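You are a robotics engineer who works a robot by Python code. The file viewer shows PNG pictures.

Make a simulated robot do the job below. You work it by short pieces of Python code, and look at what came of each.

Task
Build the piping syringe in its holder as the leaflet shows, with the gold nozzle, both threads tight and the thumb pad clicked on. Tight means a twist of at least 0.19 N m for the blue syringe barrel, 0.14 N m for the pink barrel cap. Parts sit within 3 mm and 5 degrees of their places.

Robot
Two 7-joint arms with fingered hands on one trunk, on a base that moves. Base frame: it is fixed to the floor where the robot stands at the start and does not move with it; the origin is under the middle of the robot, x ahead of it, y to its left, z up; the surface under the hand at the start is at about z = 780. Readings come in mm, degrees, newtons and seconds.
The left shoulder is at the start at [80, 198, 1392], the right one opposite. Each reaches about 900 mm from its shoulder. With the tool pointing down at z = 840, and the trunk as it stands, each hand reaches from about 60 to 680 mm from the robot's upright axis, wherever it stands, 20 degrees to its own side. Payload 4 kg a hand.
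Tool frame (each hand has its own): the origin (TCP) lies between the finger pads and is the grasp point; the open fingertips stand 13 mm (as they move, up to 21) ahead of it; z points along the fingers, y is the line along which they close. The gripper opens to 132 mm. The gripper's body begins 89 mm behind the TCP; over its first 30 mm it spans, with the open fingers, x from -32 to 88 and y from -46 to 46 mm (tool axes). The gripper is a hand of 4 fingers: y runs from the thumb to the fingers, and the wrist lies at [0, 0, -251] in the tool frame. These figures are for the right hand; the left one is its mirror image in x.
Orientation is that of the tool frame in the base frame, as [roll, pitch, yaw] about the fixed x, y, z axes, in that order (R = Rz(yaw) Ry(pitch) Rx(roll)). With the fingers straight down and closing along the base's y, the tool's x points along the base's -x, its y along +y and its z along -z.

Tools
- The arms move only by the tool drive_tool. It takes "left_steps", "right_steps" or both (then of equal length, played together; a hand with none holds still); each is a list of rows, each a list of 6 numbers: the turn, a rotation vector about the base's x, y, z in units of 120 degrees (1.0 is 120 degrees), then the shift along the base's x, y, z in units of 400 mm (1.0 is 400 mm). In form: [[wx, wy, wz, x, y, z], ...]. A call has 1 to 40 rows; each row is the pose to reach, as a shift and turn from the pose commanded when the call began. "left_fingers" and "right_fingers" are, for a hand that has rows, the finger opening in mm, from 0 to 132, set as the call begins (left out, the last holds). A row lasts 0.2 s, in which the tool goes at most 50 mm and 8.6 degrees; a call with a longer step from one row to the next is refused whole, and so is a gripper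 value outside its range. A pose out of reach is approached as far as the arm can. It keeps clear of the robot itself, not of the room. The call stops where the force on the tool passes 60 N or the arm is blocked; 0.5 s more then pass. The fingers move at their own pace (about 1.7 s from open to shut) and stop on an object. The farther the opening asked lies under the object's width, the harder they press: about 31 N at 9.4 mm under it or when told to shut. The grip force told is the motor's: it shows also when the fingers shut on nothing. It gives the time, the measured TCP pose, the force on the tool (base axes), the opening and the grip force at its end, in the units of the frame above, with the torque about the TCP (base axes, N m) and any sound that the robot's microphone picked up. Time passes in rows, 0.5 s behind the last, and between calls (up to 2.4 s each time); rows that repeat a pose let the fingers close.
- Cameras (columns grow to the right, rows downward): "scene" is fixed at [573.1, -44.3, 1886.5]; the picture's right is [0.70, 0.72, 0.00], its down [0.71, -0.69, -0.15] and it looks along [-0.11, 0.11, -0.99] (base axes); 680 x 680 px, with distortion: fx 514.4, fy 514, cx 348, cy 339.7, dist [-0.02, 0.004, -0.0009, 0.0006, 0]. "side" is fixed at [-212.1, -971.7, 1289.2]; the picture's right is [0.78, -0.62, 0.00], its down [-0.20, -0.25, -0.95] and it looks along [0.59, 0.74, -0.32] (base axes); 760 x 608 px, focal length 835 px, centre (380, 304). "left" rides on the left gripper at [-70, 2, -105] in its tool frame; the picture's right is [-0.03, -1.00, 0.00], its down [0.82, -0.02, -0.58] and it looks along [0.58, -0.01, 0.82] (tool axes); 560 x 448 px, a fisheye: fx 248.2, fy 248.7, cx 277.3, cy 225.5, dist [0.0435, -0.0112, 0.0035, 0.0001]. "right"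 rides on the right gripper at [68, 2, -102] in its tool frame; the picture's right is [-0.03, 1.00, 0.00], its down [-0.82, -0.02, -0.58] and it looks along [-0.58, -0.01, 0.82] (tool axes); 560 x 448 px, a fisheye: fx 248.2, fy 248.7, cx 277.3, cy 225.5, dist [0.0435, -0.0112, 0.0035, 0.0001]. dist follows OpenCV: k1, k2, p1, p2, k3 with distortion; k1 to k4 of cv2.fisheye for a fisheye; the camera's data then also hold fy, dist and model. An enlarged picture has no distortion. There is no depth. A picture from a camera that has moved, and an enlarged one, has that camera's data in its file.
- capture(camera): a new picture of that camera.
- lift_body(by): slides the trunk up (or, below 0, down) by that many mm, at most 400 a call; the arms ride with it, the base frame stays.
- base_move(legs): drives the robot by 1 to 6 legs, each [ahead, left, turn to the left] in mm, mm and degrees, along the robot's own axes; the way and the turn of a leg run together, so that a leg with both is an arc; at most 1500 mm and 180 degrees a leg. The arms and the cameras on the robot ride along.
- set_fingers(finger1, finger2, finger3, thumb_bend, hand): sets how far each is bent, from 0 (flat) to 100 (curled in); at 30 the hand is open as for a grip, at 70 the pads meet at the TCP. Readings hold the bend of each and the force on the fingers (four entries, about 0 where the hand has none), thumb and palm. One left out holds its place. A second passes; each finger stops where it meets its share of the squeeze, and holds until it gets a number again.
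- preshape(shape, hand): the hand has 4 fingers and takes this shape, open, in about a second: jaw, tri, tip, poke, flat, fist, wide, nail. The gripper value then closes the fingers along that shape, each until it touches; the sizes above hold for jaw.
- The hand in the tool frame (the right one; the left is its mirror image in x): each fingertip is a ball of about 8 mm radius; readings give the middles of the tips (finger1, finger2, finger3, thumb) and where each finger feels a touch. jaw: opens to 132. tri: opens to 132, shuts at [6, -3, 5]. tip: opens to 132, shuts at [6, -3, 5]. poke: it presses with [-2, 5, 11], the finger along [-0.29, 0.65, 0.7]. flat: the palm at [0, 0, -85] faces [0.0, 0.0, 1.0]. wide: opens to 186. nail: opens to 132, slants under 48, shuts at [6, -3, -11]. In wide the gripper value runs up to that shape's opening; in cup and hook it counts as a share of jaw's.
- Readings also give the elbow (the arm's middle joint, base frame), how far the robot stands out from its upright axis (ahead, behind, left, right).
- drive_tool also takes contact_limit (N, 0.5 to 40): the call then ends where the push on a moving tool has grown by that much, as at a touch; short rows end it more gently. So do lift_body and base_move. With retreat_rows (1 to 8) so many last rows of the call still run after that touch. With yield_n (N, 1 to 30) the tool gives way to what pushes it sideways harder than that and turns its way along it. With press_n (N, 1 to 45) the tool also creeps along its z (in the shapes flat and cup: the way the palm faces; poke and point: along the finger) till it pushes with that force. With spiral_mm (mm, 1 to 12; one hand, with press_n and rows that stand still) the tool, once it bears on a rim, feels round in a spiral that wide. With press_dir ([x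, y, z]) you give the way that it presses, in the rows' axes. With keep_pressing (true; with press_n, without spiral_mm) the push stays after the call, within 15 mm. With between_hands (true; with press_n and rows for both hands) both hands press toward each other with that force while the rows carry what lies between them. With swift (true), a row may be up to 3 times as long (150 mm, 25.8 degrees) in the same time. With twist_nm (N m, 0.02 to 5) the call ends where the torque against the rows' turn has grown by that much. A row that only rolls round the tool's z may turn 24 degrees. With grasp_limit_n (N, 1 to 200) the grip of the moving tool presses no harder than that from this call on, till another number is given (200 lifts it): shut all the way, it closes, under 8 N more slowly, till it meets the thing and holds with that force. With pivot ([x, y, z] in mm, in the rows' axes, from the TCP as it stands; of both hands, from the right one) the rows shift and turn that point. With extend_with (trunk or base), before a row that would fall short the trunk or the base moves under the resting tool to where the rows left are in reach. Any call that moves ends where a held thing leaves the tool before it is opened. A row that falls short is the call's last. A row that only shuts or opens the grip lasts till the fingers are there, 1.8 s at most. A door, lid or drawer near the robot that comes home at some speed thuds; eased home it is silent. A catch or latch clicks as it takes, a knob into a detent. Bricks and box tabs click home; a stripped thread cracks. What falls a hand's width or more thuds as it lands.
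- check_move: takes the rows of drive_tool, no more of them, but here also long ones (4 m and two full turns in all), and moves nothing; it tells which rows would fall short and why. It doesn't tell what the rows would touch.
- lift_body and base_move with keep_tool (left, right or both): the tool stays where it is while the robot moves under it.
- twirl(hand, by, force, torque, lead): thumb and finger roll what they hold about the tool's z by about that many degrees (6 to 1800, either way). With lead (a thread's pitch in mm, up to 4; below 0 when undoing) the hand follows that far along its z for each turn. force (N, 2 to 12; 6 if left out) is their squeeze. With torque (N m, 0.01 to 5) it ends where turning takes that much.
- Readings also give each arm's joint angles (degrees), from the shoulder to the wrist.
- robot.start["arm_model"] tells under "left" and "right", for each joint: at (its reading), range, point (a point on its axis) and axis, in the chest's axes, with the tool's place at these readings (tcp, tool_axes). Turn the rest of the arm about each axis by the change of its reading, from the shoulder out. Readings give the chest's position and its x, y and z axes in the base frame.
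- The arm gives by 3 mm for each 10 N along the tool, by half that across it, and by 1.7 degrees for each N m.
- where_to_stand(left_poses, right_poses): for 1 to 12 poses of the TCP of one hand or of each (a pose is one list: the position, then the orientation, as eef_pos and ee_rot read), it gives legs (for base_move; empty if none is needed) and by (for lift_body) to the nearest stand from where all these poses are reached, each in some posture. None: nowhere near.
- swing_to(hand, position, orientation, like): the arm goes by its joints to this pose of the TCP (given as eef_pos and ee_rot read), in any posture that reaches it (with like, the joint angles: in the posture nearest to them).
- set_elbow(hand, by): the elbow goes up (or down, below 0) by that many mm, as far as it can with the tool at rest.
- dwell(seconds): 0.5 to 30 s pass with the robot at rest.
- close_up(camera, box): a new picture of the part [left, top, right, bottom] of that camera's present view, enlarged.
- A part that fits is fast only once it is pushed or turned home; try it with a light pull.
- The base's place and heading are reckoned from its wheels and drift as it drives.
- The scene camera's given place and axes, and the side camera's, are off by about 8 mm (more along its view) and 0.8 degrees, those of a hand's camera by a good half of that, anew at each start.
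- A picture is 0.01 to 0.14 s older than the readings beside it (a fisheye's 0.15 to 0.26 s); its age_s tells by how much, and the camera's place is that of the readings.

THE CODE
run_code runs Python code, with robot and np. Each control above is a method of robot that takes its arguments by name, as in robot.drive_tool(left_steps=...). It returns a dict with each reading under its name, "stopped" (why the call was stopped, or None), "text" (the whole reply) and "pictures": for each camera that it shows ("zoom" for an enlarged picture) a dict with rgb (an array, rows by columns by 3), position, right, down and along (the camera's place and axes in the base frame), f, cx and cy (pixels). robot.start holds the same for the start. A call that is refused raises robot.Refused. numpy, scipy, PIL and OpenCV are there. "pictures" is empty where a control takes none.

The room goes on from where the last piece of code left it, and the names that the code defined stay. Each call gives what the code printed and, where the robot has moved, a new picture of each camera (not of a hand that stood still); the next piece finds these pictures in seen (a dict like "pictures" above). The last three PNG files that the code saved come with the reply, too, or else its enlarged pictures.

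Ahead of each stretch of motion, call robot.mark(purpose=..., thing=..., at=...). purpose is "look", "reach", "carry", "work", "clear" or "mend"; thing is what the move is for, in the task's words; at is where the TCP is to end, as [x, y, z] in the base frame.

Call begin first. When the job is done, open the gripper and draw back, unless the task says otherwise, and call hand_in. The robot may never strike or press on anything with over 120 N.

Request:
begin()

```text
The code runs in /workdir/runs/start0.
clock: 0.0
left_eef_pos: [312.2, 57.5, 1042.7]
left_ee_rot: [179.9, 0.0, 179.9]
left_force: [0.2, 0.4, 0.8]
left_moment: [0.03, -0.05, 0.0]
left_width: 131.9
left_grip_force: 0.0
left_shape: jaw
left_bend: [30.0, 30.0, 30.0, 30.0]
left_finger forces: [0.0, 0.0, 0.0, 0.0, 0.0, 0.0]
left_fingertips: [[-18.6, 73.3, 5.1], [18.1, 74.2, 4.3], [18.4, -74.0, 4.6], [-17.9, -73.9, 5.2]]
left_joint angles: [-31.0, -58.7, 93.6, 82.1, 109.5, 159.9, -129.5]
left_elbow: [63.2, 207.8, 1190.0]
right_eef_pos: [341.1, -184.9, 1042.0]
right_ee_rot: [-180.0, 0.0, 180.0]
right_force: [-1.0, 0.2, 0.0]
right_moment: [0.02, 0.0, 0.0]
right_width: 132.1
right_grip_force: 0.1
right_shape: jaw
right_bend: [30.0, 30.0, 30.0, 30.0]
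right_finger forces: [0.0, 0.0, 0.0, 0.1, 0.0, 0.0]
right_fingertips: [[18.0, 73.8, 4.7], [-17.6, 73.4, 4.6], [-17.7, -73.5, 5.4], [18.4, -73.7, 3.9]]
right_joint angles: [-2.6, -60.5, 92.3, 85.6, 108.2, 161.3, 20.8]
right_elbow: [53.6, -200.5, 1184.5]
trunk travel left (down, up): [-801.0, 39.0]
robot x, y, heading: [-1.3, -0.4, -0.1]
stands out: [407.0, 275.0, 350.0, 275.0]
chest position: [1.4, -0.1, 1390.6]
chest axes: [[1.0, 0.0, -0.0006], [0.0, 1.0, 0.0001], [0.0006, -0.0001, 1.0]]
at 0 s; pictures: scene, right, left, side
```

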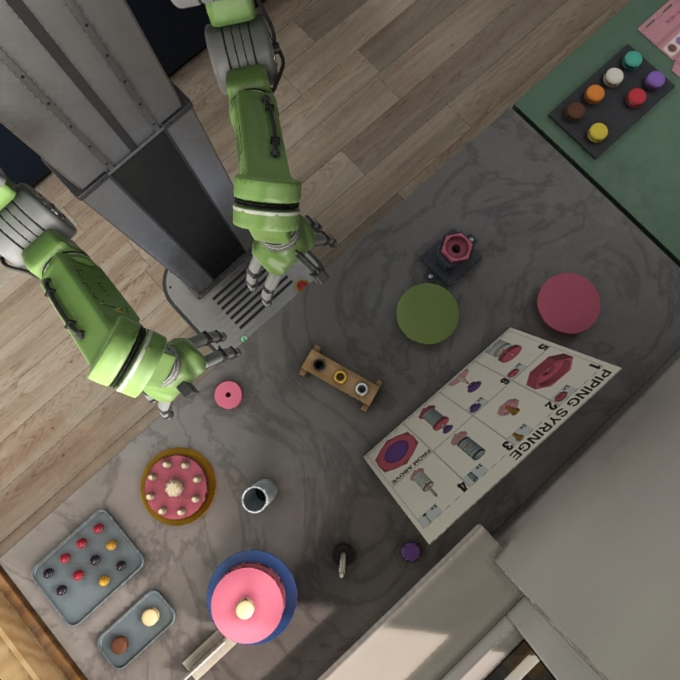

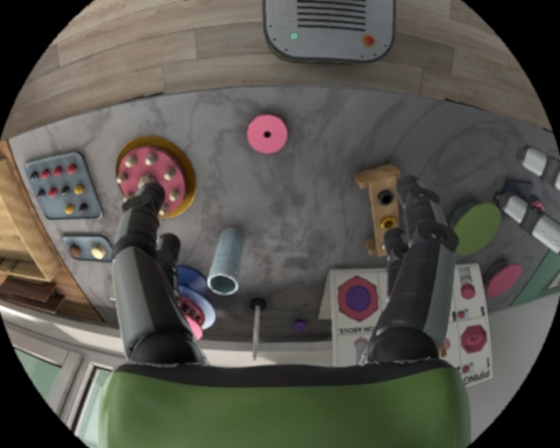

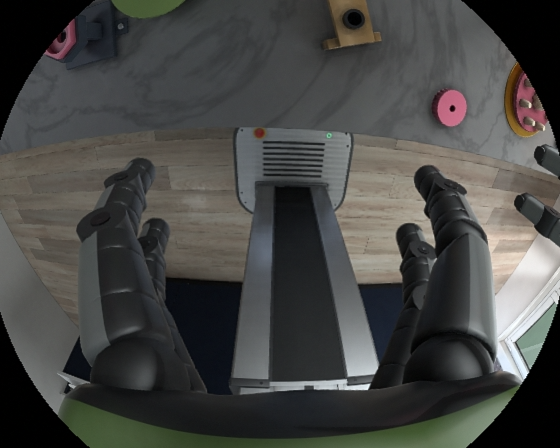

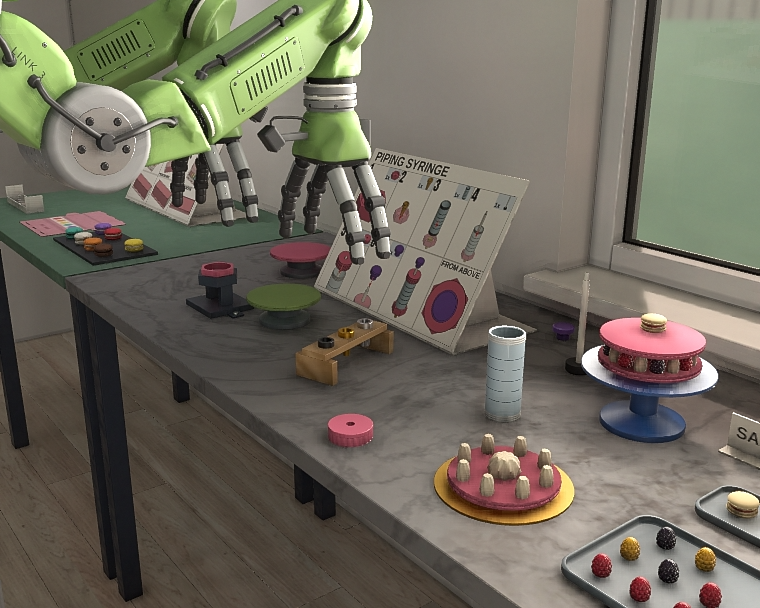

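```python
from PIL import Image
import cv2
def save(p,name):
    Image.fromarray(p['rgb']).save(name)
r=robot.close_up(camera='scene',box=[350,310,630,560])
p=r['pictures']['zoom']; print(p['rgb'].shape, {k:v for k,v in p.items() if k!='rgb'})
im=Image.fromarray(p['rgb']).rotate(180-45,expand=True,resample=Image.BICUBIC); im.save('leaf.png')
r=robot.close_up(camera='side',box=[310,135,540,365])
save(r['pictures']['zoom'],'leaf2.png')
print(robot.start.keys())
print(robot.start['arm_model'])
```

```text
(680, 680, 3) {'position': array([ 573.1,  -44.3, 1886.5]), 'right': array([0.6981, 0.716 , 0.    ]), 'down': array([ 0.7078, -0.6901, -0.1509]), 'along': array([-0.108 ,  0.1053, -0.9886]), 'f': 1238.3, 'cx': -4.8, 'cy': 107.7, 'age_s': 0.073}
dict_keys(['stopped', 'text', 'clock', 'left_eef_pos', 'left_ee_rot', 'left_force', 'left_moment', 'left_width', 'left_grip_force', 'left_shape', 'left_bend', 'left_finger forces', 'left_fingertips', 'left_joint angles', 'left_elbow', 'right_eef_pos', 'right_ee_rot', 'right_force', 'right_moment', 'right_width', 'right_grip_force', 'right_shape', 'right_bend', 'right_finger forces', 'right_fingertips', 'right_joint angles', 'right_elbow', 'trunk travel left (down, up)', 'robot x, y, heading', 'stands out', 'chest position', 'chest axes', 'pictures', 'arm_model'])
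{'left': {'at': [-31.01, -58.69, 93.6, 82.09, 109.53, 159.87, -129.46], 'range': [[-107.0, 107.0], [-66.0, 124.0], [-26.0, 95.0], [2.0, 147.0], [-164.0, 164.0], [-164.0, 164.0], [-172.0, 172.0]], 'point': [[79.1, 197.7, 100.2], [79.1, 197.7, 0.2], [-43.8, 271.6, -87.2], [64.0, 206.9, -204.2], [152.5, 153.6, -191.9], [310.9, 58.4, -97.6], [311.0, 58.4, -167.6]], 'axis': [[-0.0006, 0.0001, 1.0], [-0.5152, -0.8571, -0.0002], [-0.5152, -0.8571, -0.0002], [-0.5152, -0.8571, -0.0002], [-0.7634, 0.459, -0.4545], [-0.5507, 0.6687, 0.4996], [-0.0008, 0.0002, 1.0]], 'slides': [False, False, False, False, False, False, False], 'tcp': [311.1, 58.4, -349.0], 'tool_axes': [[-1.0, 0.0, -0.0008], [0.0, 1.0, -0.0002], [0.0008, -0.0002, -1.0]]}, 'right': {'at': [-2.6, -60.47, 92.29, 85.58, 108.21, 161.32, 20.81], 'range': [[-107.0, 107.0], [-66.0, 124.0], [-26.0, 95.0], [2.0, 147.0], [-164.0, 164.0], [-164.0, 164.0], [-172.0, 172.0]], 'point': [[79.1, -197.3, 100.3], [79.1, -197.3, 0.2], [-66.8, -204.0, -82.7], [52.3, -198.6, -206.3], [155.5, -193.9, -193.2], [339.4, -185.5, -97.6], [339.5, -185.5, -167.6]], 'axis': [[0.0006, -0.0001, -1.0], [0.0454, -0.999, 0.0002], [0.0454, -0.999, 0.0002], [0.0454, -0.999, 0.0002], [0.8865, 0.0403, 0.4609], [0.8099, 0.3076, -0.4995], [0.0009, 0.0, -1.0]], 'slides': [False, False, False, False, False, False, False], 'tcp': [339.6, -185.5, -349.0], 'tool_axes': [[-1.0, 0.0001, -0.0009], [0.0001, 1.0, -0.0001], [0.0009, 0.0, -1.0]]}}
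at 0 s; pictures: leaf.png, leaf2.png
```

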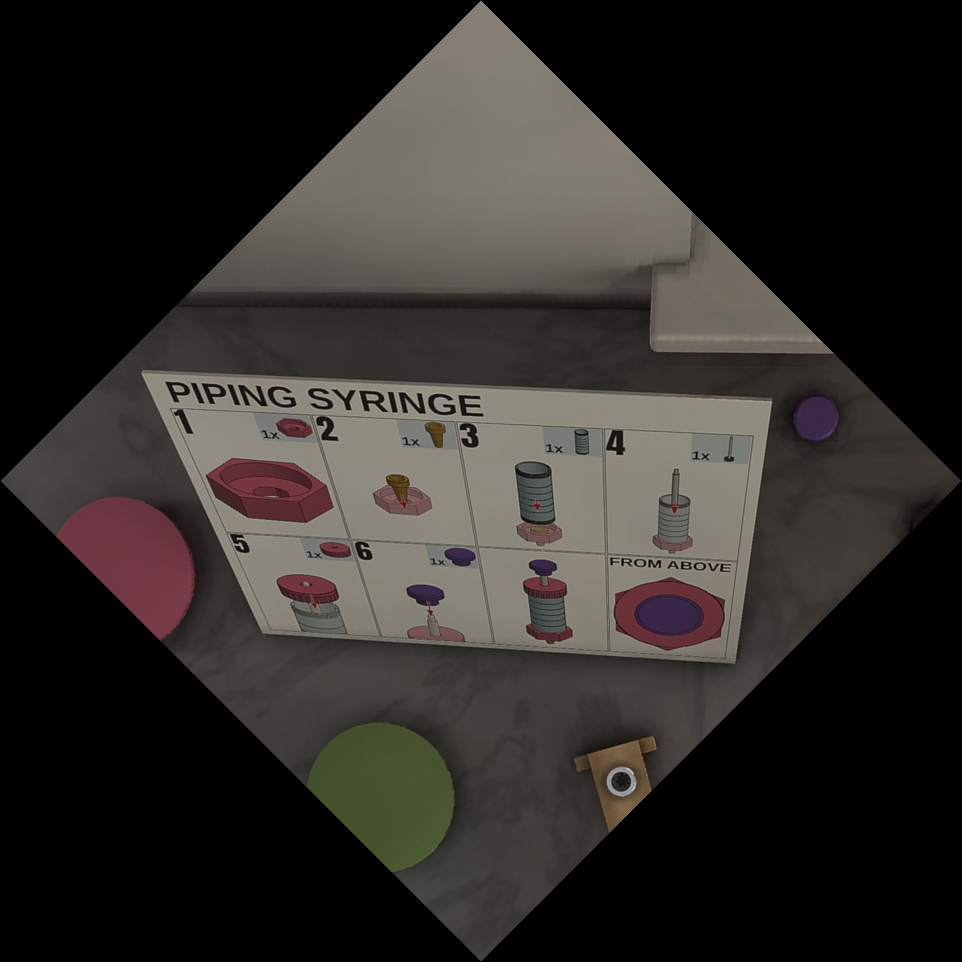

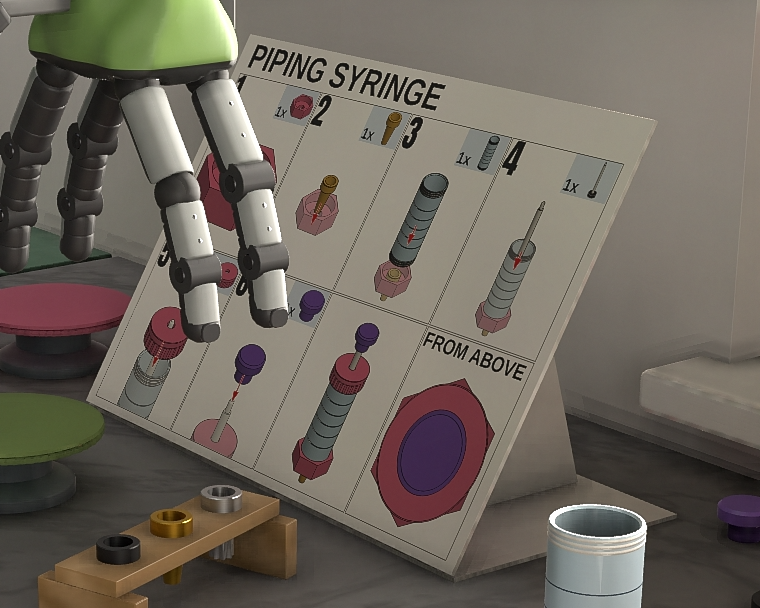

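```python
def zoom(cam,box,name=None):
    r=robot.close_up(camera=cam,box=list(map(float,box)) )
    p=r['pictures']['zoom']
    if name: save(p,name)
    return p
def proj(p,X):
    X=np.asarray(X,float); d=X-p['position']
    z=d@p['along']
    return np.stack([p['cx']+p['f']*(d@p['right'])/z, p['cy']+p['f']*(d@p['down'])/z],-1)
def ray(p,u,v):
    if p.get('dist') is not None and np.any(p.get('dist')):
        K=np.array([[p['f'],0,p['cx']],[0,p.get('fy',p['f']),p['cy']],[0,0,1.]])
        pts=np.array([[[u,v]]],float)
        if 'fish' in str(p.get('model','')):
            x,y=cv2.fisheye.undistortPoints(pts,K,np.array(p['dist'],float))[0,0]
        else:
            x,y=cv2.undistortPoints(pts,K,np.array(p['dist'],float))[0,0]
    else:
        x=(u-p['cx'])/p['f']; y=(v-p['cy'])/p['f']
    d=np.array(p['along'])+x*np.array(p['right'])+y*np.array(p['down'])
    return np.array(p['position'],float), d/np.linalg.norm(d)
def onz(p,u,v,z):
    o,d=ray(p,u,v); return o+d*(z-o[2])/d[2]
def tri(rays):
    A=np.zeros((3,3));b=np.zeros(3)
    for o,d in rays:
        M=np.eye(3)-np.outer(d,d);A+=M;b+=M@o
    X=np.linalg.solve(A,b)
    return X,[float(np.linalg.norm(np.cross(X-o,d))) for o,d in rays]
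S=robot.start['pictures']
for k,p in S.items(): print(k,{a:b for a,b in p.items() if a!='rgb'})
# leaflet rectification from the scene camera
ps=[zoom('scene',b) for b in ([470,320,630,480],[410,370,570,530],[355,395,515,555])]
cs=[]
for uv_s,uv_d in [((621,368),(376,147)),((430,543),(529,181)),((363,456),(452,354)),((511,328),(315,289))]:
    X,e=tri([ray(S['scene'],*uv_s),ray(S['side'],*uv_d)]);print(X,e);cs.append(X)
W,H=1500,1000
uu,vv=np.meshgrid(np.linspace(0,1,W),np.linspace(0,1,H))
cs=np.array(cs)
P=(cs[0]*((1-uu)*(1-vv))[...,None]+cs[1]*(uu*(1-vv))[...,None]+cs[2]*(uu*vv)[...,None]+cs[3]*((1-uu)*vv)[...,None])
out=np.zeros((H,W,3),np.uint8)
for p in ps:
    q=proj(p,P).astype(np.float32)
    im=cv2.remap(p['rgb'],q[...,0],q[...,1],cv2.INTER_CUBIC)
    m=(q[...,0]>2)&(q[...,0]<677)&(q[...,1]>2)&(q[...,1]<677)
    out[m]=im[m]
Image.fromarray(np.clip(out*1.5,0,255).astype(np.uint8)).save('leafr.png')
zoom('scene',[400,200,510,310],'holder_top.png')
zoom('side',[160,235,286,336],'holder_side.png')
```

```text
scene {'position': array([ 573.1,  -44.3, 1886.5]), 'right': array([0.6981, 0.716 , 0.    ]), 'down': array([ 0.7078, -0.6901, -0.1509]), 'along': array([-0.108 ,  0.1053, -0.9886]), 'f': 514.4, 'cx': 348.0, 'cy': 339.7, 'fy': 514.0, 'dist': array([-0.02  ,  0.004 , -0.0009,  0.0006,  0.    ]), 'model': 'radial', 'age_s': 0.073}
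right {'position': array([ 272.5, -184.6, 1144.4]), 'right': array([ 2.610e-02,  9.997e-01, -3.000e-04]), 'down': array([ 0.8159, -0.0212,  0.5778]), 'along': array([ 0.5776, -0.0153, -0.8162]), 'f': 248.2, 'cx': 277.3, 'cy': 225.5, 'fy': 248.7, 'dist': array([ 0.0435, -0.0112,  0.0035,  0.0001]), 'model': 'fisheye', 'age_s': 0.209}
left {'position': array([ 381.1,   60.5, 1147.4]), 'right': array([ 0.0251, -0.9997, -0.001 ]), 'down': array([-0.8161, -0.0211,  0.5775]), 'along': array([-0.5773, -0.0136, -0.8163]), 'f': 248.2, 'cx': 277.3, 'cy': 225.5, 'fy': 248.7, 'dist': array([ 0.0435, -0.0112,  0.0035,  0.0001]), 'model': 'fisheye', 'age_s': 0.243}
side {'position': array([-212.1, -971.7, 1289.2]), 'right': array([ 0.7825, -0.6227,  0.    ]), 'down': array([-0.2011, -0.2527, -0.9464]), 'along': array([ 0.5893,  0.7405, -0.3229]), 'f': 835.2, 'cx': 380.0, 'cy': 304.0, 'age_s': 0.108}
[ 824.4446025   335.80130789 1048.76249855] [4.823683329907329, 4.823683329907555]
[ 799.64497204  -85.98551532 1045.42799032] [2.6693798904653754, 2.6693798904653954]
[650.34088132 -75.72616564 782.36455089] [1.7704547555389, 1.7704547555387562]
[679.3202311  350.15173424 778.08012393] [4.33078318241212, 4.330783182412183]
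at 0 s; pictures: leafr.png, holder_top.png, holder_side.png
```

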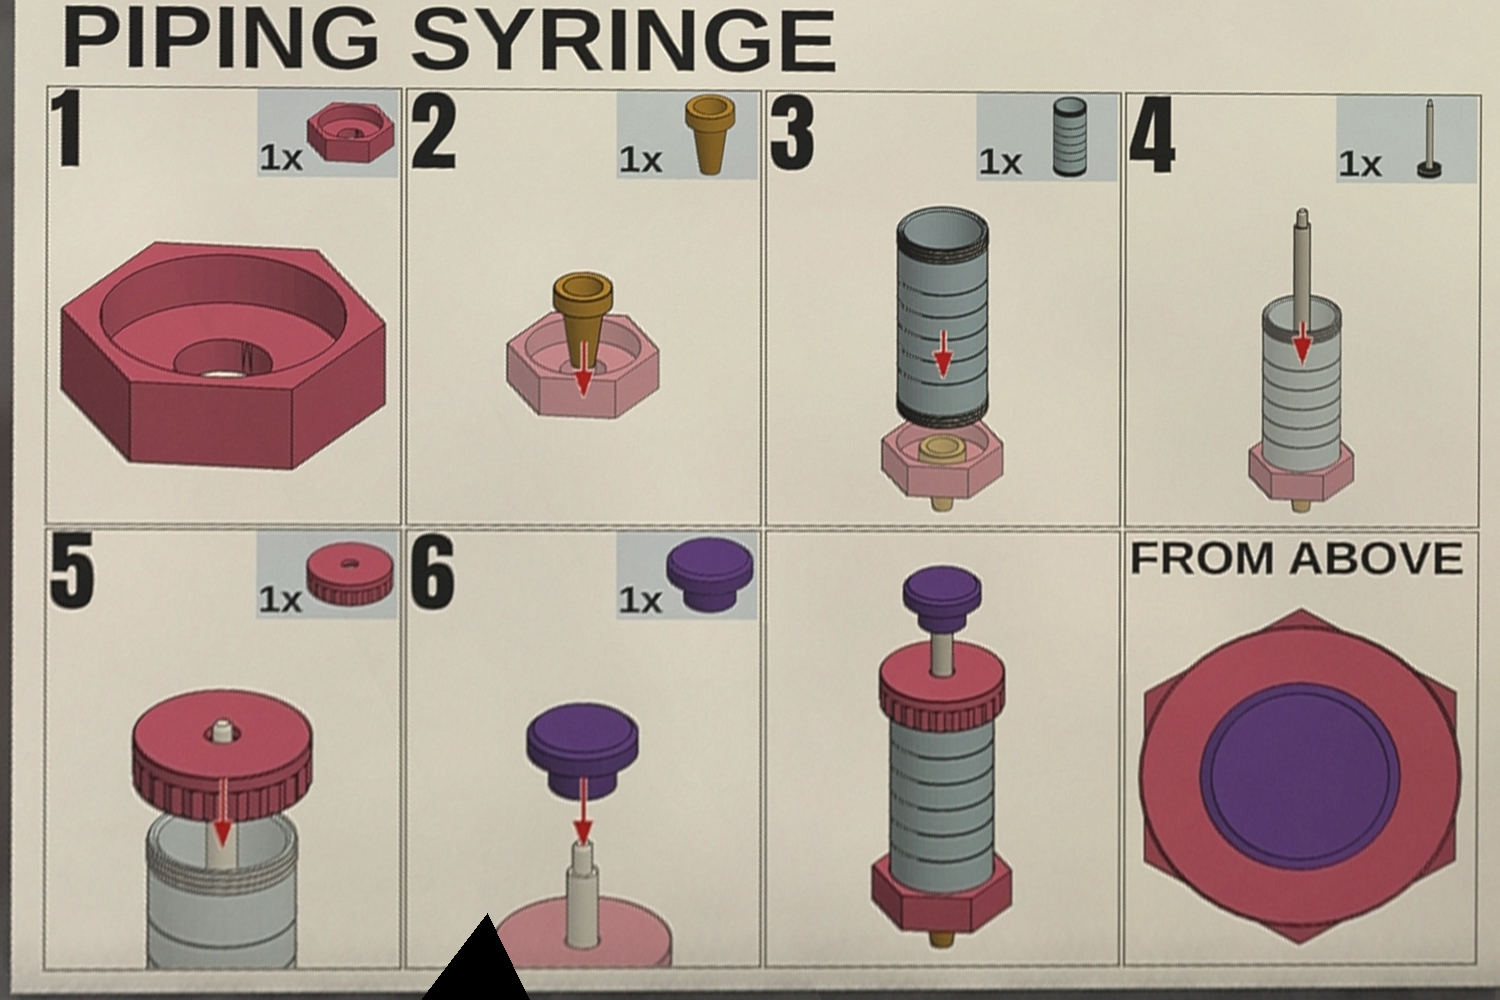

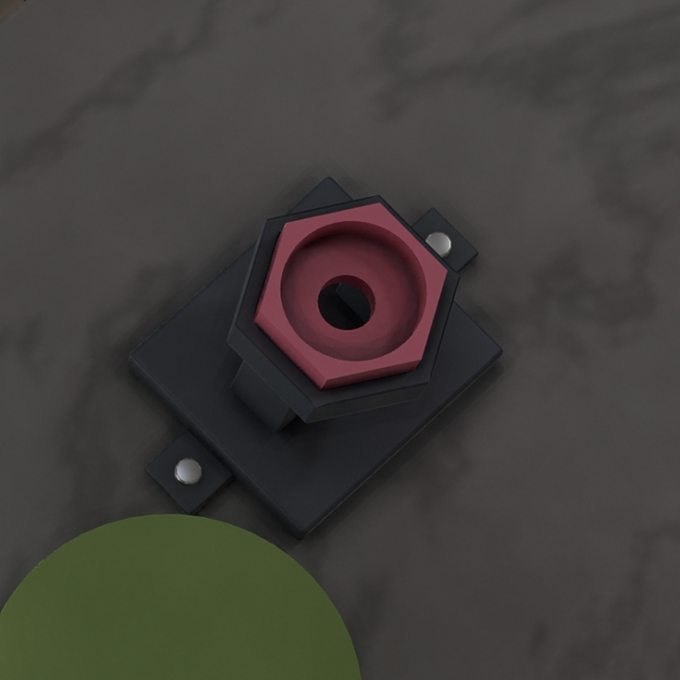

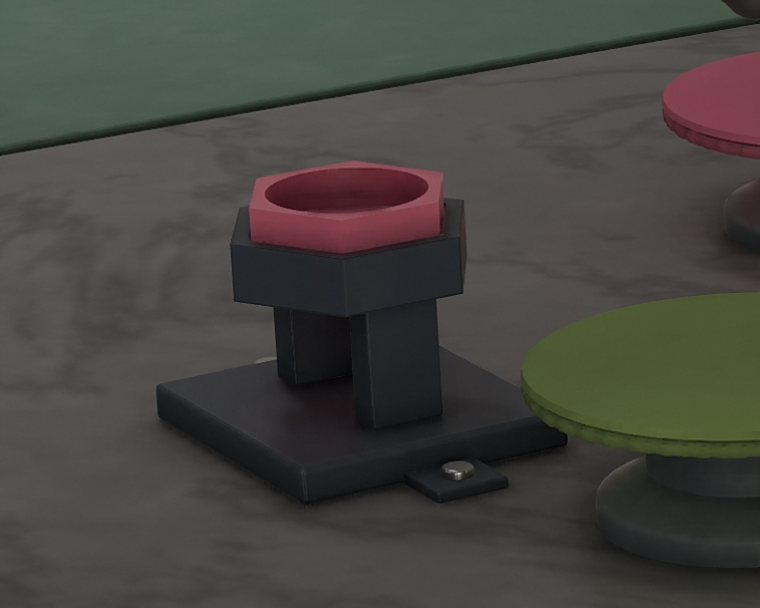

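```python
Z={}
Z['hold_t']=zoom('scene',[400,200,510,310]); Z['hold_s']=zoom('side',[160,235,286,336])
Z['noz_t']=zoom('scene',[285,322,395,432],'a.png'); Z['noz_s']=zoom('side',[282,295,408,396],'b.png')
Z['cap_s']=zoom('side',[288,380,414,481],'c.png')
```

```text
at 0 s; pictures: a.png, b.png, c.png
```

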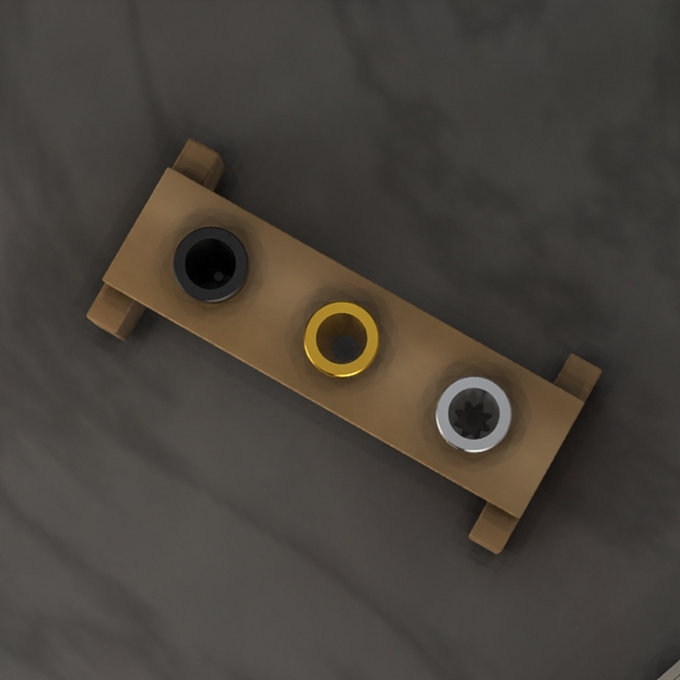

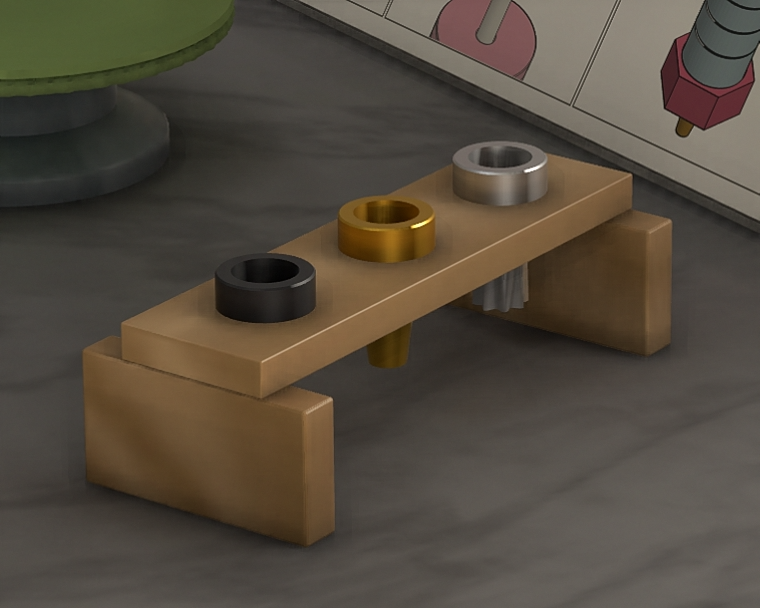

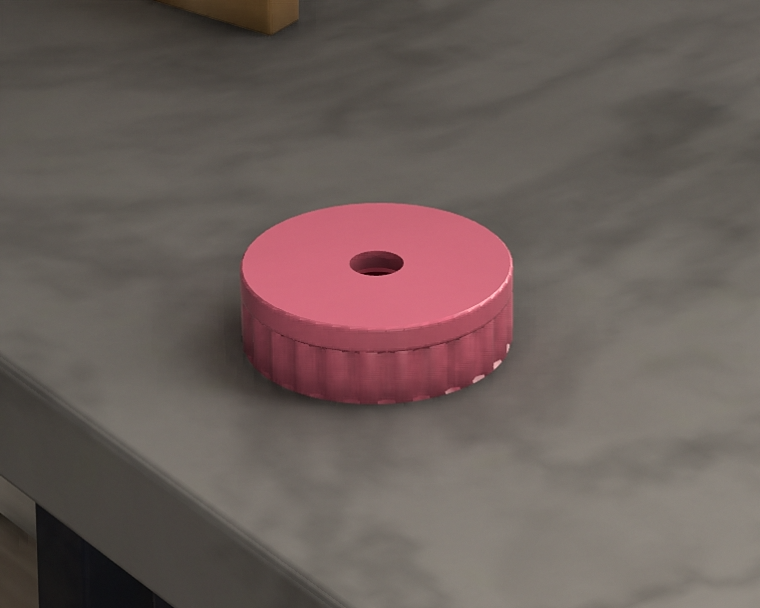

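```python
Z['cap_t']=zoom('scene',[175,340,285,450],'a.png')
Z['bar_t']=zoom('scene',[205,440,315,550],'b.png'); Z['bar_s']=zoom('side',[430,315,574,430],'c.png')
```

```text
at 0 s; pictures: a.png, b.png, c.png
```

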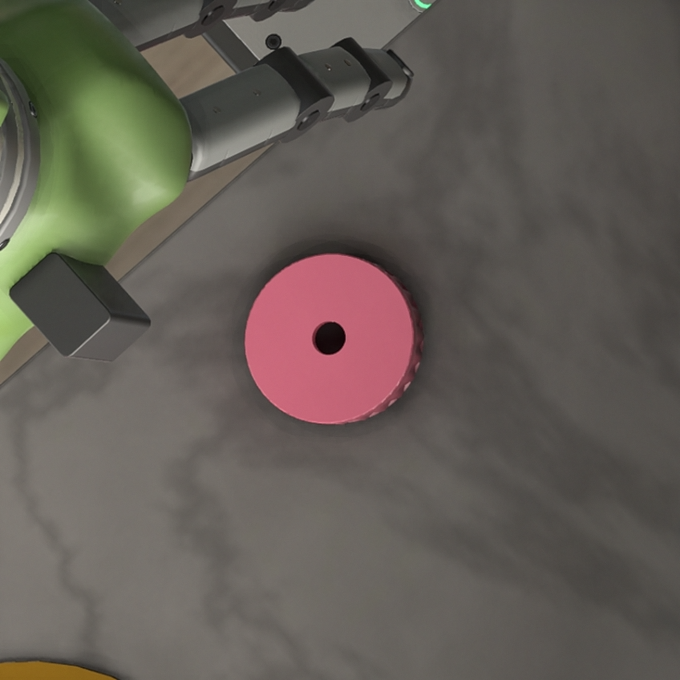

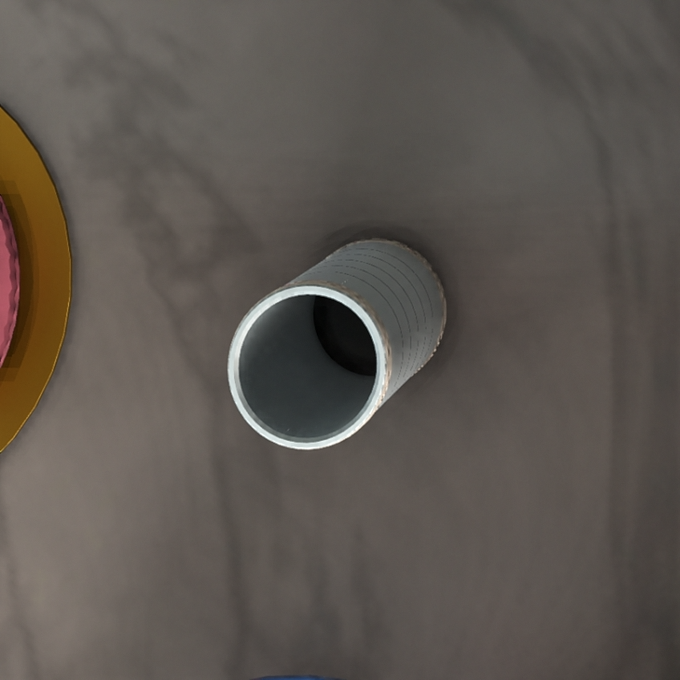

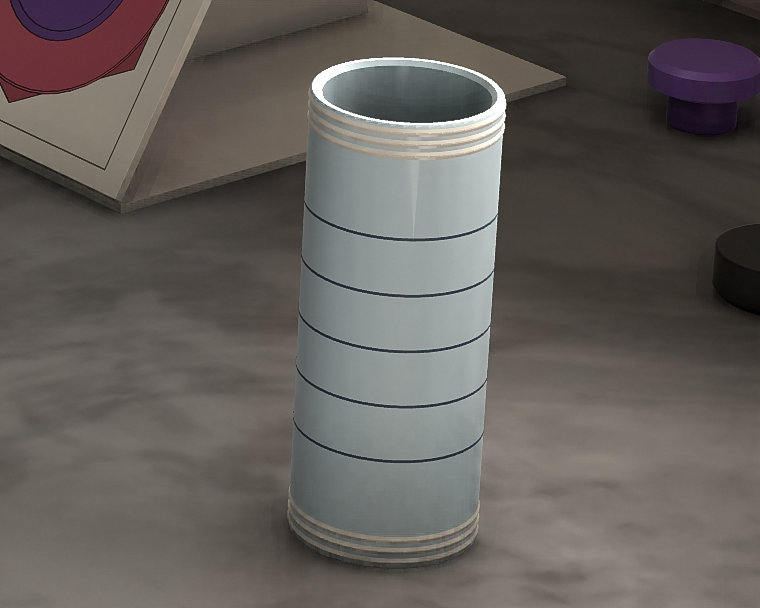

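```python
Z['pl_t']=zoom('scene',[320,500,430,610],'a.png')
Z['pl_s']=zoom('side',[500,265,650,385],'b.png')
```

```text
at 0 s; pictures: a.png, b.png
```

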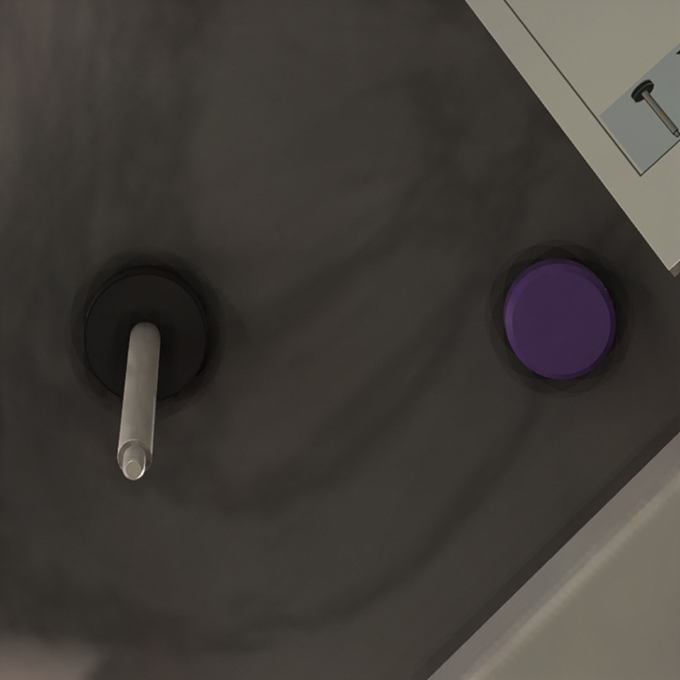

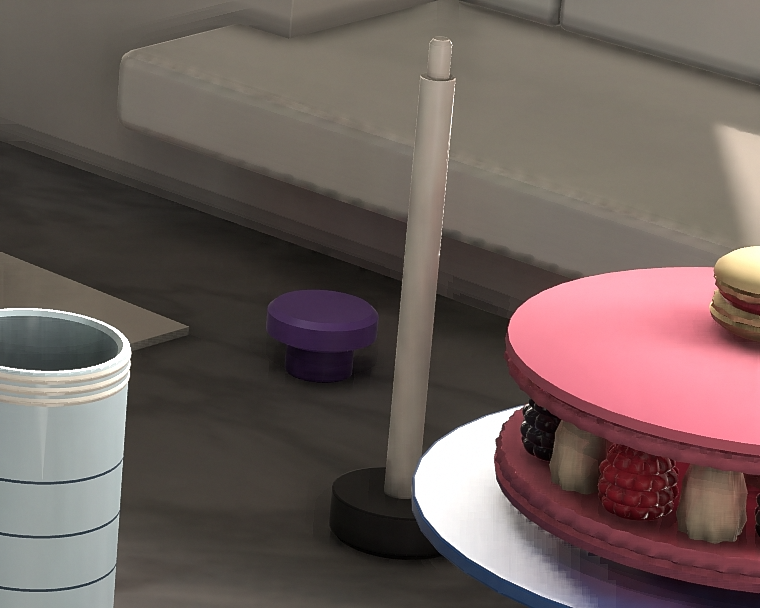

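```python
obs={
'ring':(('hold_t',353,292),('hold_s',347,189),146,163),
'gold':(('noz_t',341,338),('noz_s',386,211),75,97),
'black':(('noz_t',210,263),('noz_s',265,269),75,100),
'silver':(('noz_t',474,413),('noz_s',500,155),75,95),
'cap':(('cap_t',329,338),('cap_s',377,263),168,271),
'bar':(('bar_t',307,368),('bar_s',408,93),159,195),
'pltip':(('pl_t',133,469),('pl_s',440,39),17,22),
'plbase':(('pl_t',145,333),('pl_s',403,493),120,145),
'pad':(('pl_t',559,320),('pl_s',323,308),112,111),
}
P={}
for k,(a,b,da,db) in obs.items():
    X,e=tri([ray(Z[a[0]],*a[1:]),ray(Z[b[0]],*b[1:])]);P[k]=X
    sz=[]
    for (c,d) in((a,da),(b,db)):
        p=Z[c[0]]; sz.append(d*((X-p['position'])@p['along'])/p['f'])
    print(k,X.round(1),np.round(e,1),np.round(sz,1))
def zat(p,u,v,xy):
    o,d=ray(p,u,v); t=((np.array(xy[:2])-o[:2])@d[:2])/(d[:2]@d[:2]); return o+t*d
print('bar bottom',zat(Z['bar_s'],384,524,P['bar']))
print('cap bottom',zat(Z['cap_s'],377,341,P['cap']))
print('gold flange bottom',zat(Z['noz_s'],386,244,P['gold']),'tip',zat(Z['noz_s'],388,361,P['gold']))
print('pl shoulder',zat(Z['pl_s'],438,77,P['pltip']),'bottom',zat(Z['pl_s'],401,531,P['pltip']))
print('pad disc bottom',zat(Z['pl_s'],322,335,P['pad']),'bottom',zat(Z['pl_s'],320,369,P['pad']))
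```

```text
ring [476.3 366.8 857.7] [4.1 4.1] [49.3 49.8]
gold [500.2   4.  834.7] [2.2 2.2] [24.9 24.9]
black [452.1 -10.  834.7] [1.9 1.9] [25.  24.9]
silver [548.5  18.4 835. ] [2.5 2.5] [24.8 25.1]
cap [ 361.  -191.6  796.4] [0.7 0.7] [57.7 57.9]
bar [ 558.8 -273.3  899.5] [1. 1.] [48.2 48.5]
pltip [ 759.6 -242.6  937.3] [2.6 2.6] [4.9 6.4]
plbase [ 760.8 -241.   793.7] [1.8 1.8] [39.8 43.7]
pad [ 850.  -137.8  803. ] [3.6 3.6] [36.8 36.7]
bar bottom [ 557.9351045  -272.26007811  780.51418478]
cap bottom [ 360.33893269 -191.08564997  777.83986674]
gold flange bottom [498.27356263   5.40954395 825.87719533] tip [498.34764998   5.35589274 793.43503283]
pl shoulder [ 758.28981069 -240.89202507  924.98183443] bottom [ 758.45303455 -241.10806101  781.64438748]
pad disc bottom [ 848.01598368 -135.32363081  792.48772302] bottom [ 848.13240751 -135.4705331   780.41312181]
at 0 s; pictures: none, as the robot has not moved
```

```python
Z['hand_s']=zoom('side',[240,110,440,270],'a.png')
Z['arm_s']=zoom('side',[130,0,430,240],'b.png')
Z['corner_t']=zoom('scene',[330,480,530,680],'c.png')
for n,uv,z in [('table front left corner',(514,107),780),('table front right',(0,557),780),('table rear',(680,352),780),('base corner a',(245,345),200),('base corner b',(310,285),200),('green stand',(428,314),820),('pink stand',(568,303),820),('cake',(247,603),900),('tart',(176,487),800)]:
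    print(n,onz(S['scene'],*uv,z).round(0))
print('leg',onz(S['side'],125,598,0).round(0),onz(S['side'],322,515,0).round(0))
for n,a,b in [('green',(428,314),(284,297)),('pink',(568,303),(303,252)),('caketop',(245,609),(653,318)),('sill corner',(479,524),(524,275)),('tcorner',(514,107),(66,277))]:
    X,e=tri([ray(S['scene'],*a),ray(S['side'],*b)]);print(n,X.round(0),np.round(e,1))
for n,a,b in [('led red',(301,286),(260,133)),('led green',(244,339),(329,135))]:
    X,e=tri([ray(S['scene'],*a),ray(S['left'],*b)]);print(n,X.round(0),np.round(e,1))
```

```text
table front left corner [328. 739. 780.]
table front right [ 276. -760.  780.]
table rear [978. 573. 780.]
base corner a [ 163. -122.  200.]
base corner b [166. 174. 200.]
green stand [535. 229. 820.]
pink stand [727. 459. 820.]
cake [ 683. -407.  900.]
tart [ 427. -396.  800.]
leg [337. 682.   0.] [899. 680.   0.]
green [532. 230. 823.] [3.9 3.9]
pink [724. 460. 824.] [3.3 3.3]
caketop [ 684. -405.  929.] [0.9 0.9]
sill corner [894.  -3. 851.] [2.3 2.3]
tcorner [321. 747. 774.] [6.4 6.4]
led red [285.  86. 757.] [2.5 2.5]
led green [ 194. -103.  394.] [0.9 0.9]
at 0 s; pictures: a.png, b.png, c.png
```

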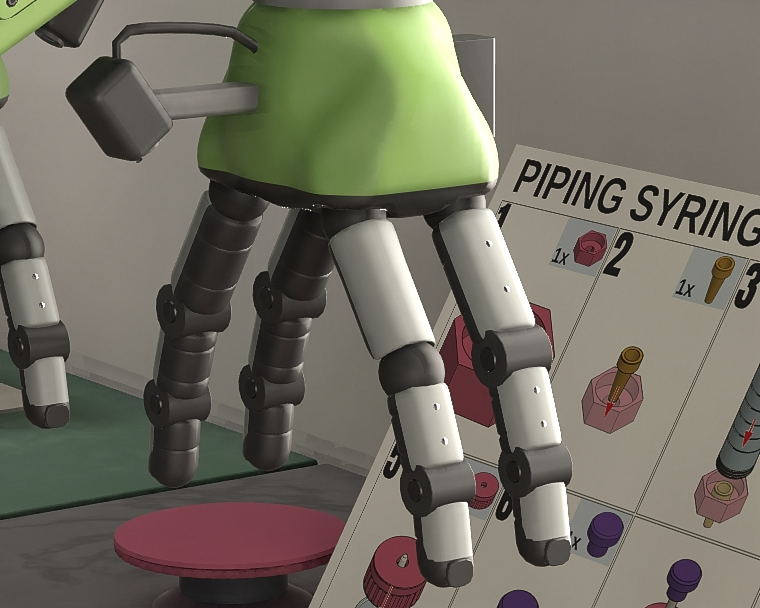

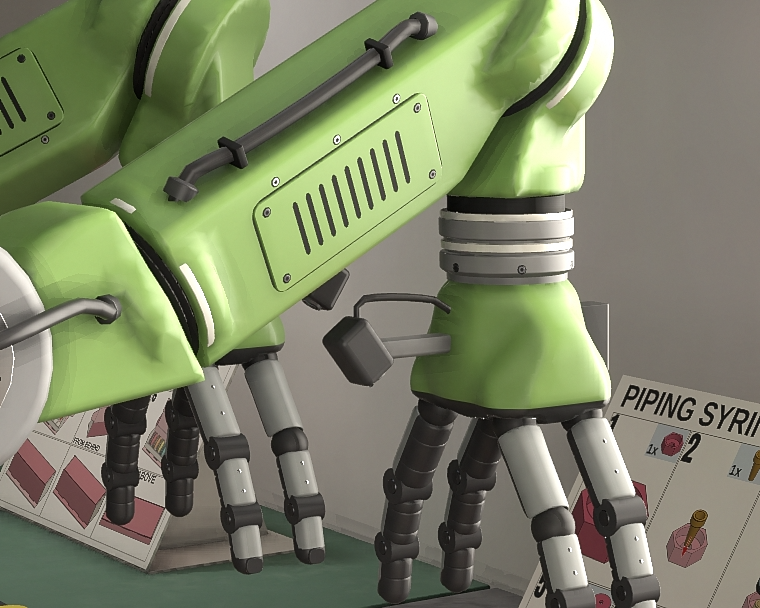

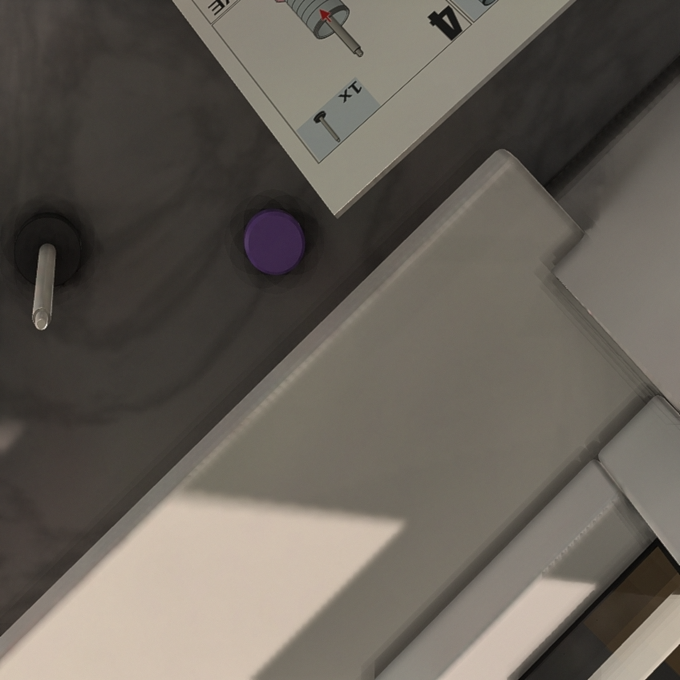

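```python
for n,a,b in [('col bot L',(246,252),(274,187)),('col bot R',(205,291),(311,187)),('col mid L',(158,131),(269,378)),('col mid R',(110,179),(340,378)),('outer L',(191,103),(232,380)),('outer R',(79,196),(378,381))]:
    X,e=tri([ray(S['scene'],*a),ray(S['left'],*b)]);print(n,X.round(0),np.round(e,1))
for n,a,b in [('led red',(369,41),(260,133)),('led green',(294,36),(329,135))]:
    X,e=tri([ray(S['right'],*a),ray(S['left'],*b)]);print(n,X.round(0),np.round(e,1))
print(onz(S['left'],293,128,780),onz(S['right'],330,62,200))
zoom('scene',[0,0,360,360],'a.png')
zoom('left',[200,110,400,430],'b.png')
D=[180,0,180]
print(robot.where_to_stand(right_poses=[[500,4,835]+D,[559,-273,880]+D,[760,-242,920]+D,[850,-138,800]+D,[361,-192,795]+D,[476,367,860]+D,[476,367,1120]+D])['text'])
print(robot.where_to_stand(left_poses=[[500,4,835]+D,[559,-273,880]+D,[760,-242,920]+D,[850,-138,800]+D,[361,-192,795]+D,[476,367,860]+D,[476,367,1120]+D])['text'])
```

```text
col bot L [ 34.  69. 460.] [8. 8.]
col bot R [-50. -88. 259.] [6.7 6.7]
col mid L [-64.  69. 986.] [4.5 4.5]
col mid R [-46. -57. 996.] [1.9 1.9]
outer L [-57. 141. 996.] [12.8 12.8]
outer R [ -48. -121. 1010.] [6. 6.]
led red [161. 117. 274.] [0.5 0.5]
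led green [ 160. -130.  268.] [1.8 1.8]
[297.36127622  35.66479892 780.        ] [240.98416491   1.88404202 200.        ]
legs: [[75.0, -150.0, 0.0], [0.0, 0.0, 60.0]]
by: -100.0
legs: [[225.0, -300.0, 0.0], [0.0, 0.0, -15.0]]
by: 0.0
at 0 s; pictures: scene, side, a.png, b.png
```

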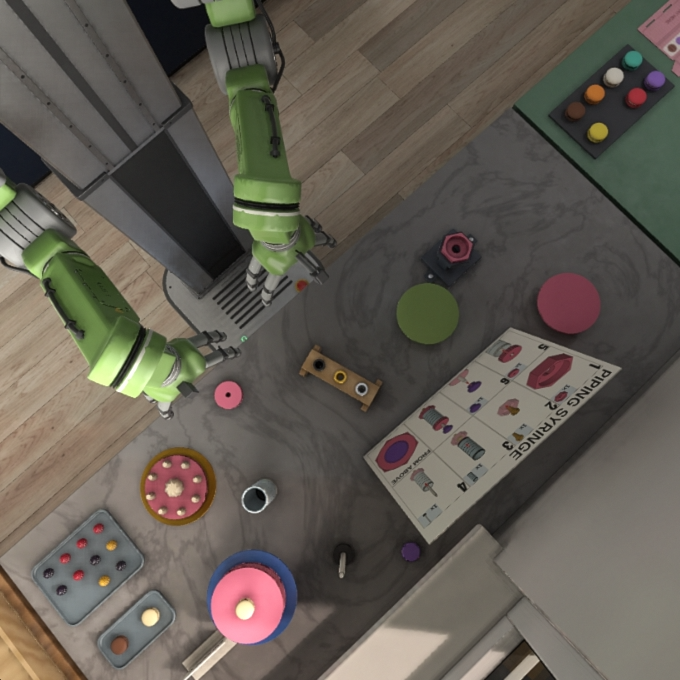

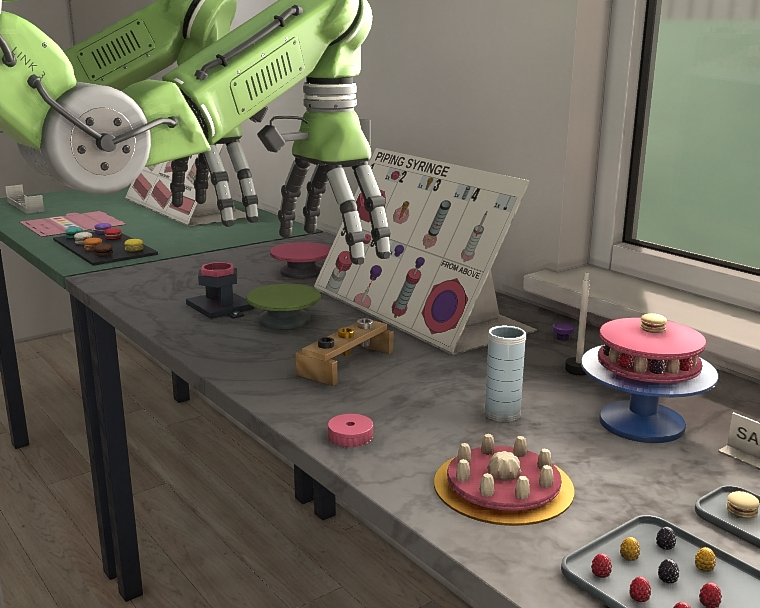

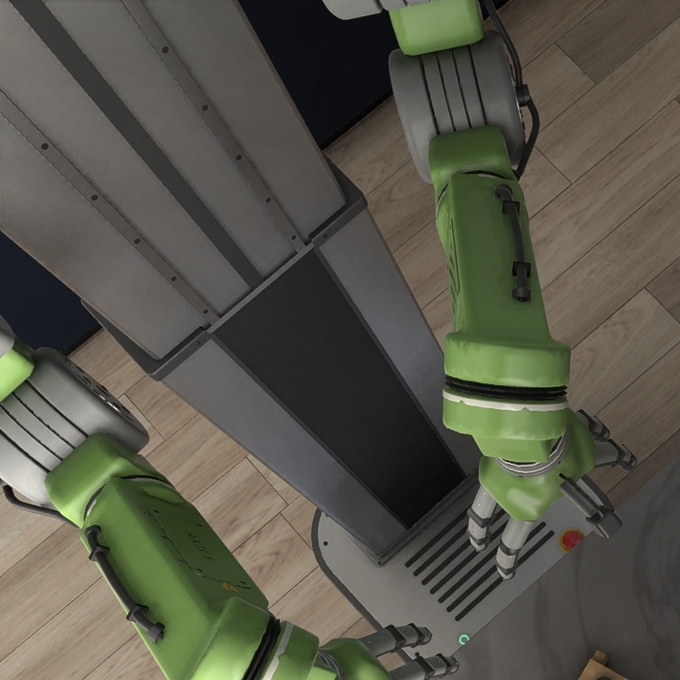

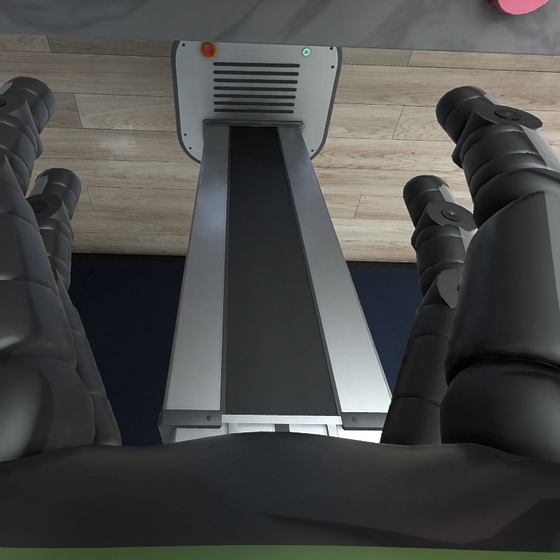

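```python
from scipy.spatial.transform import Rotation as Rot
from PIL import ImageDraw
def Rof(r,h): return Rot.from_euler('xyz',r[h+'_ee_rot'],degrees=True).as_matrix()
def tipsW(r,h): return np.array(r[h+'_eef_pos'])+np.array(r[h+'_fingertips'])@Rof(r,h).T
def over(p,pts,rad,name,col=(255,255,0)):
    im=Image.fromarray(p['rgb']);d=ImageDraw.Draw(im)
    for X in pts:
        q=proj(p,X);rr=rad*p['f']/((X-p['position'])@p['along'])
        d.ellipse([q[0]-rr,q[1]-rr,q[0]+rr,q[1]+rr],outline=col)
        print(name,np.round(X,1),q.round(1),round(rr,1))
    im.save(name)
st=robot.start
TR=tipsW(st,'right');TL=tipsW(st,'left')
Z['tR_s']=zoom('side',[272,185,398,286]);over(Z['tR_s'],TR,8,'a.png')
Z['tL_s']=zoom('side',[155,155,281,256]);over(Z['tL_s'],TL,8,'b.png')
Z['tL_t']=zoom('scene',[235,210,345,320]);over(Z['tL_t'],TL,8,'c.png')
```

```text
a.png [ 323.1 -111.1 1037.3] [ 81.5 294.8] 38.9
a.png [ 358.7 -111.5 1037.4] [226.6 269. ] 38.1
a.png [ 358.8 -258.4 1036.6] [664.5 418.8] 42.5
a.png [ 322.7 -258.6 1038.1] [511.8 443.8] 43.5
b.png [ 330.9  130.8 1037.7] [275.  278.4] 33.0
b.png [ 294.2  131.7 1038.5] [132.7 294.3] 33.6
b.png [ 293.7  -16.5 1038. ] [434.  409.6] 37.0
b.png [ 330.   -16.4 1037.4] [580.8 388.5] 36.3
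c.png [ 330.9  130.8 1037.7] [541.4 212.5] 28.7
c.png [ 294.2  131.7 1038.5] [452.8 119. ] 28.6
c.png [ 293.7  -16.5 1038. ] [ 61.4 478.1] 29.1
c.png [ 330.   -16.4 1037.4] [151.5 570.8] 29.2
at 0 s; pictures: a.png, b.png, c.png
```

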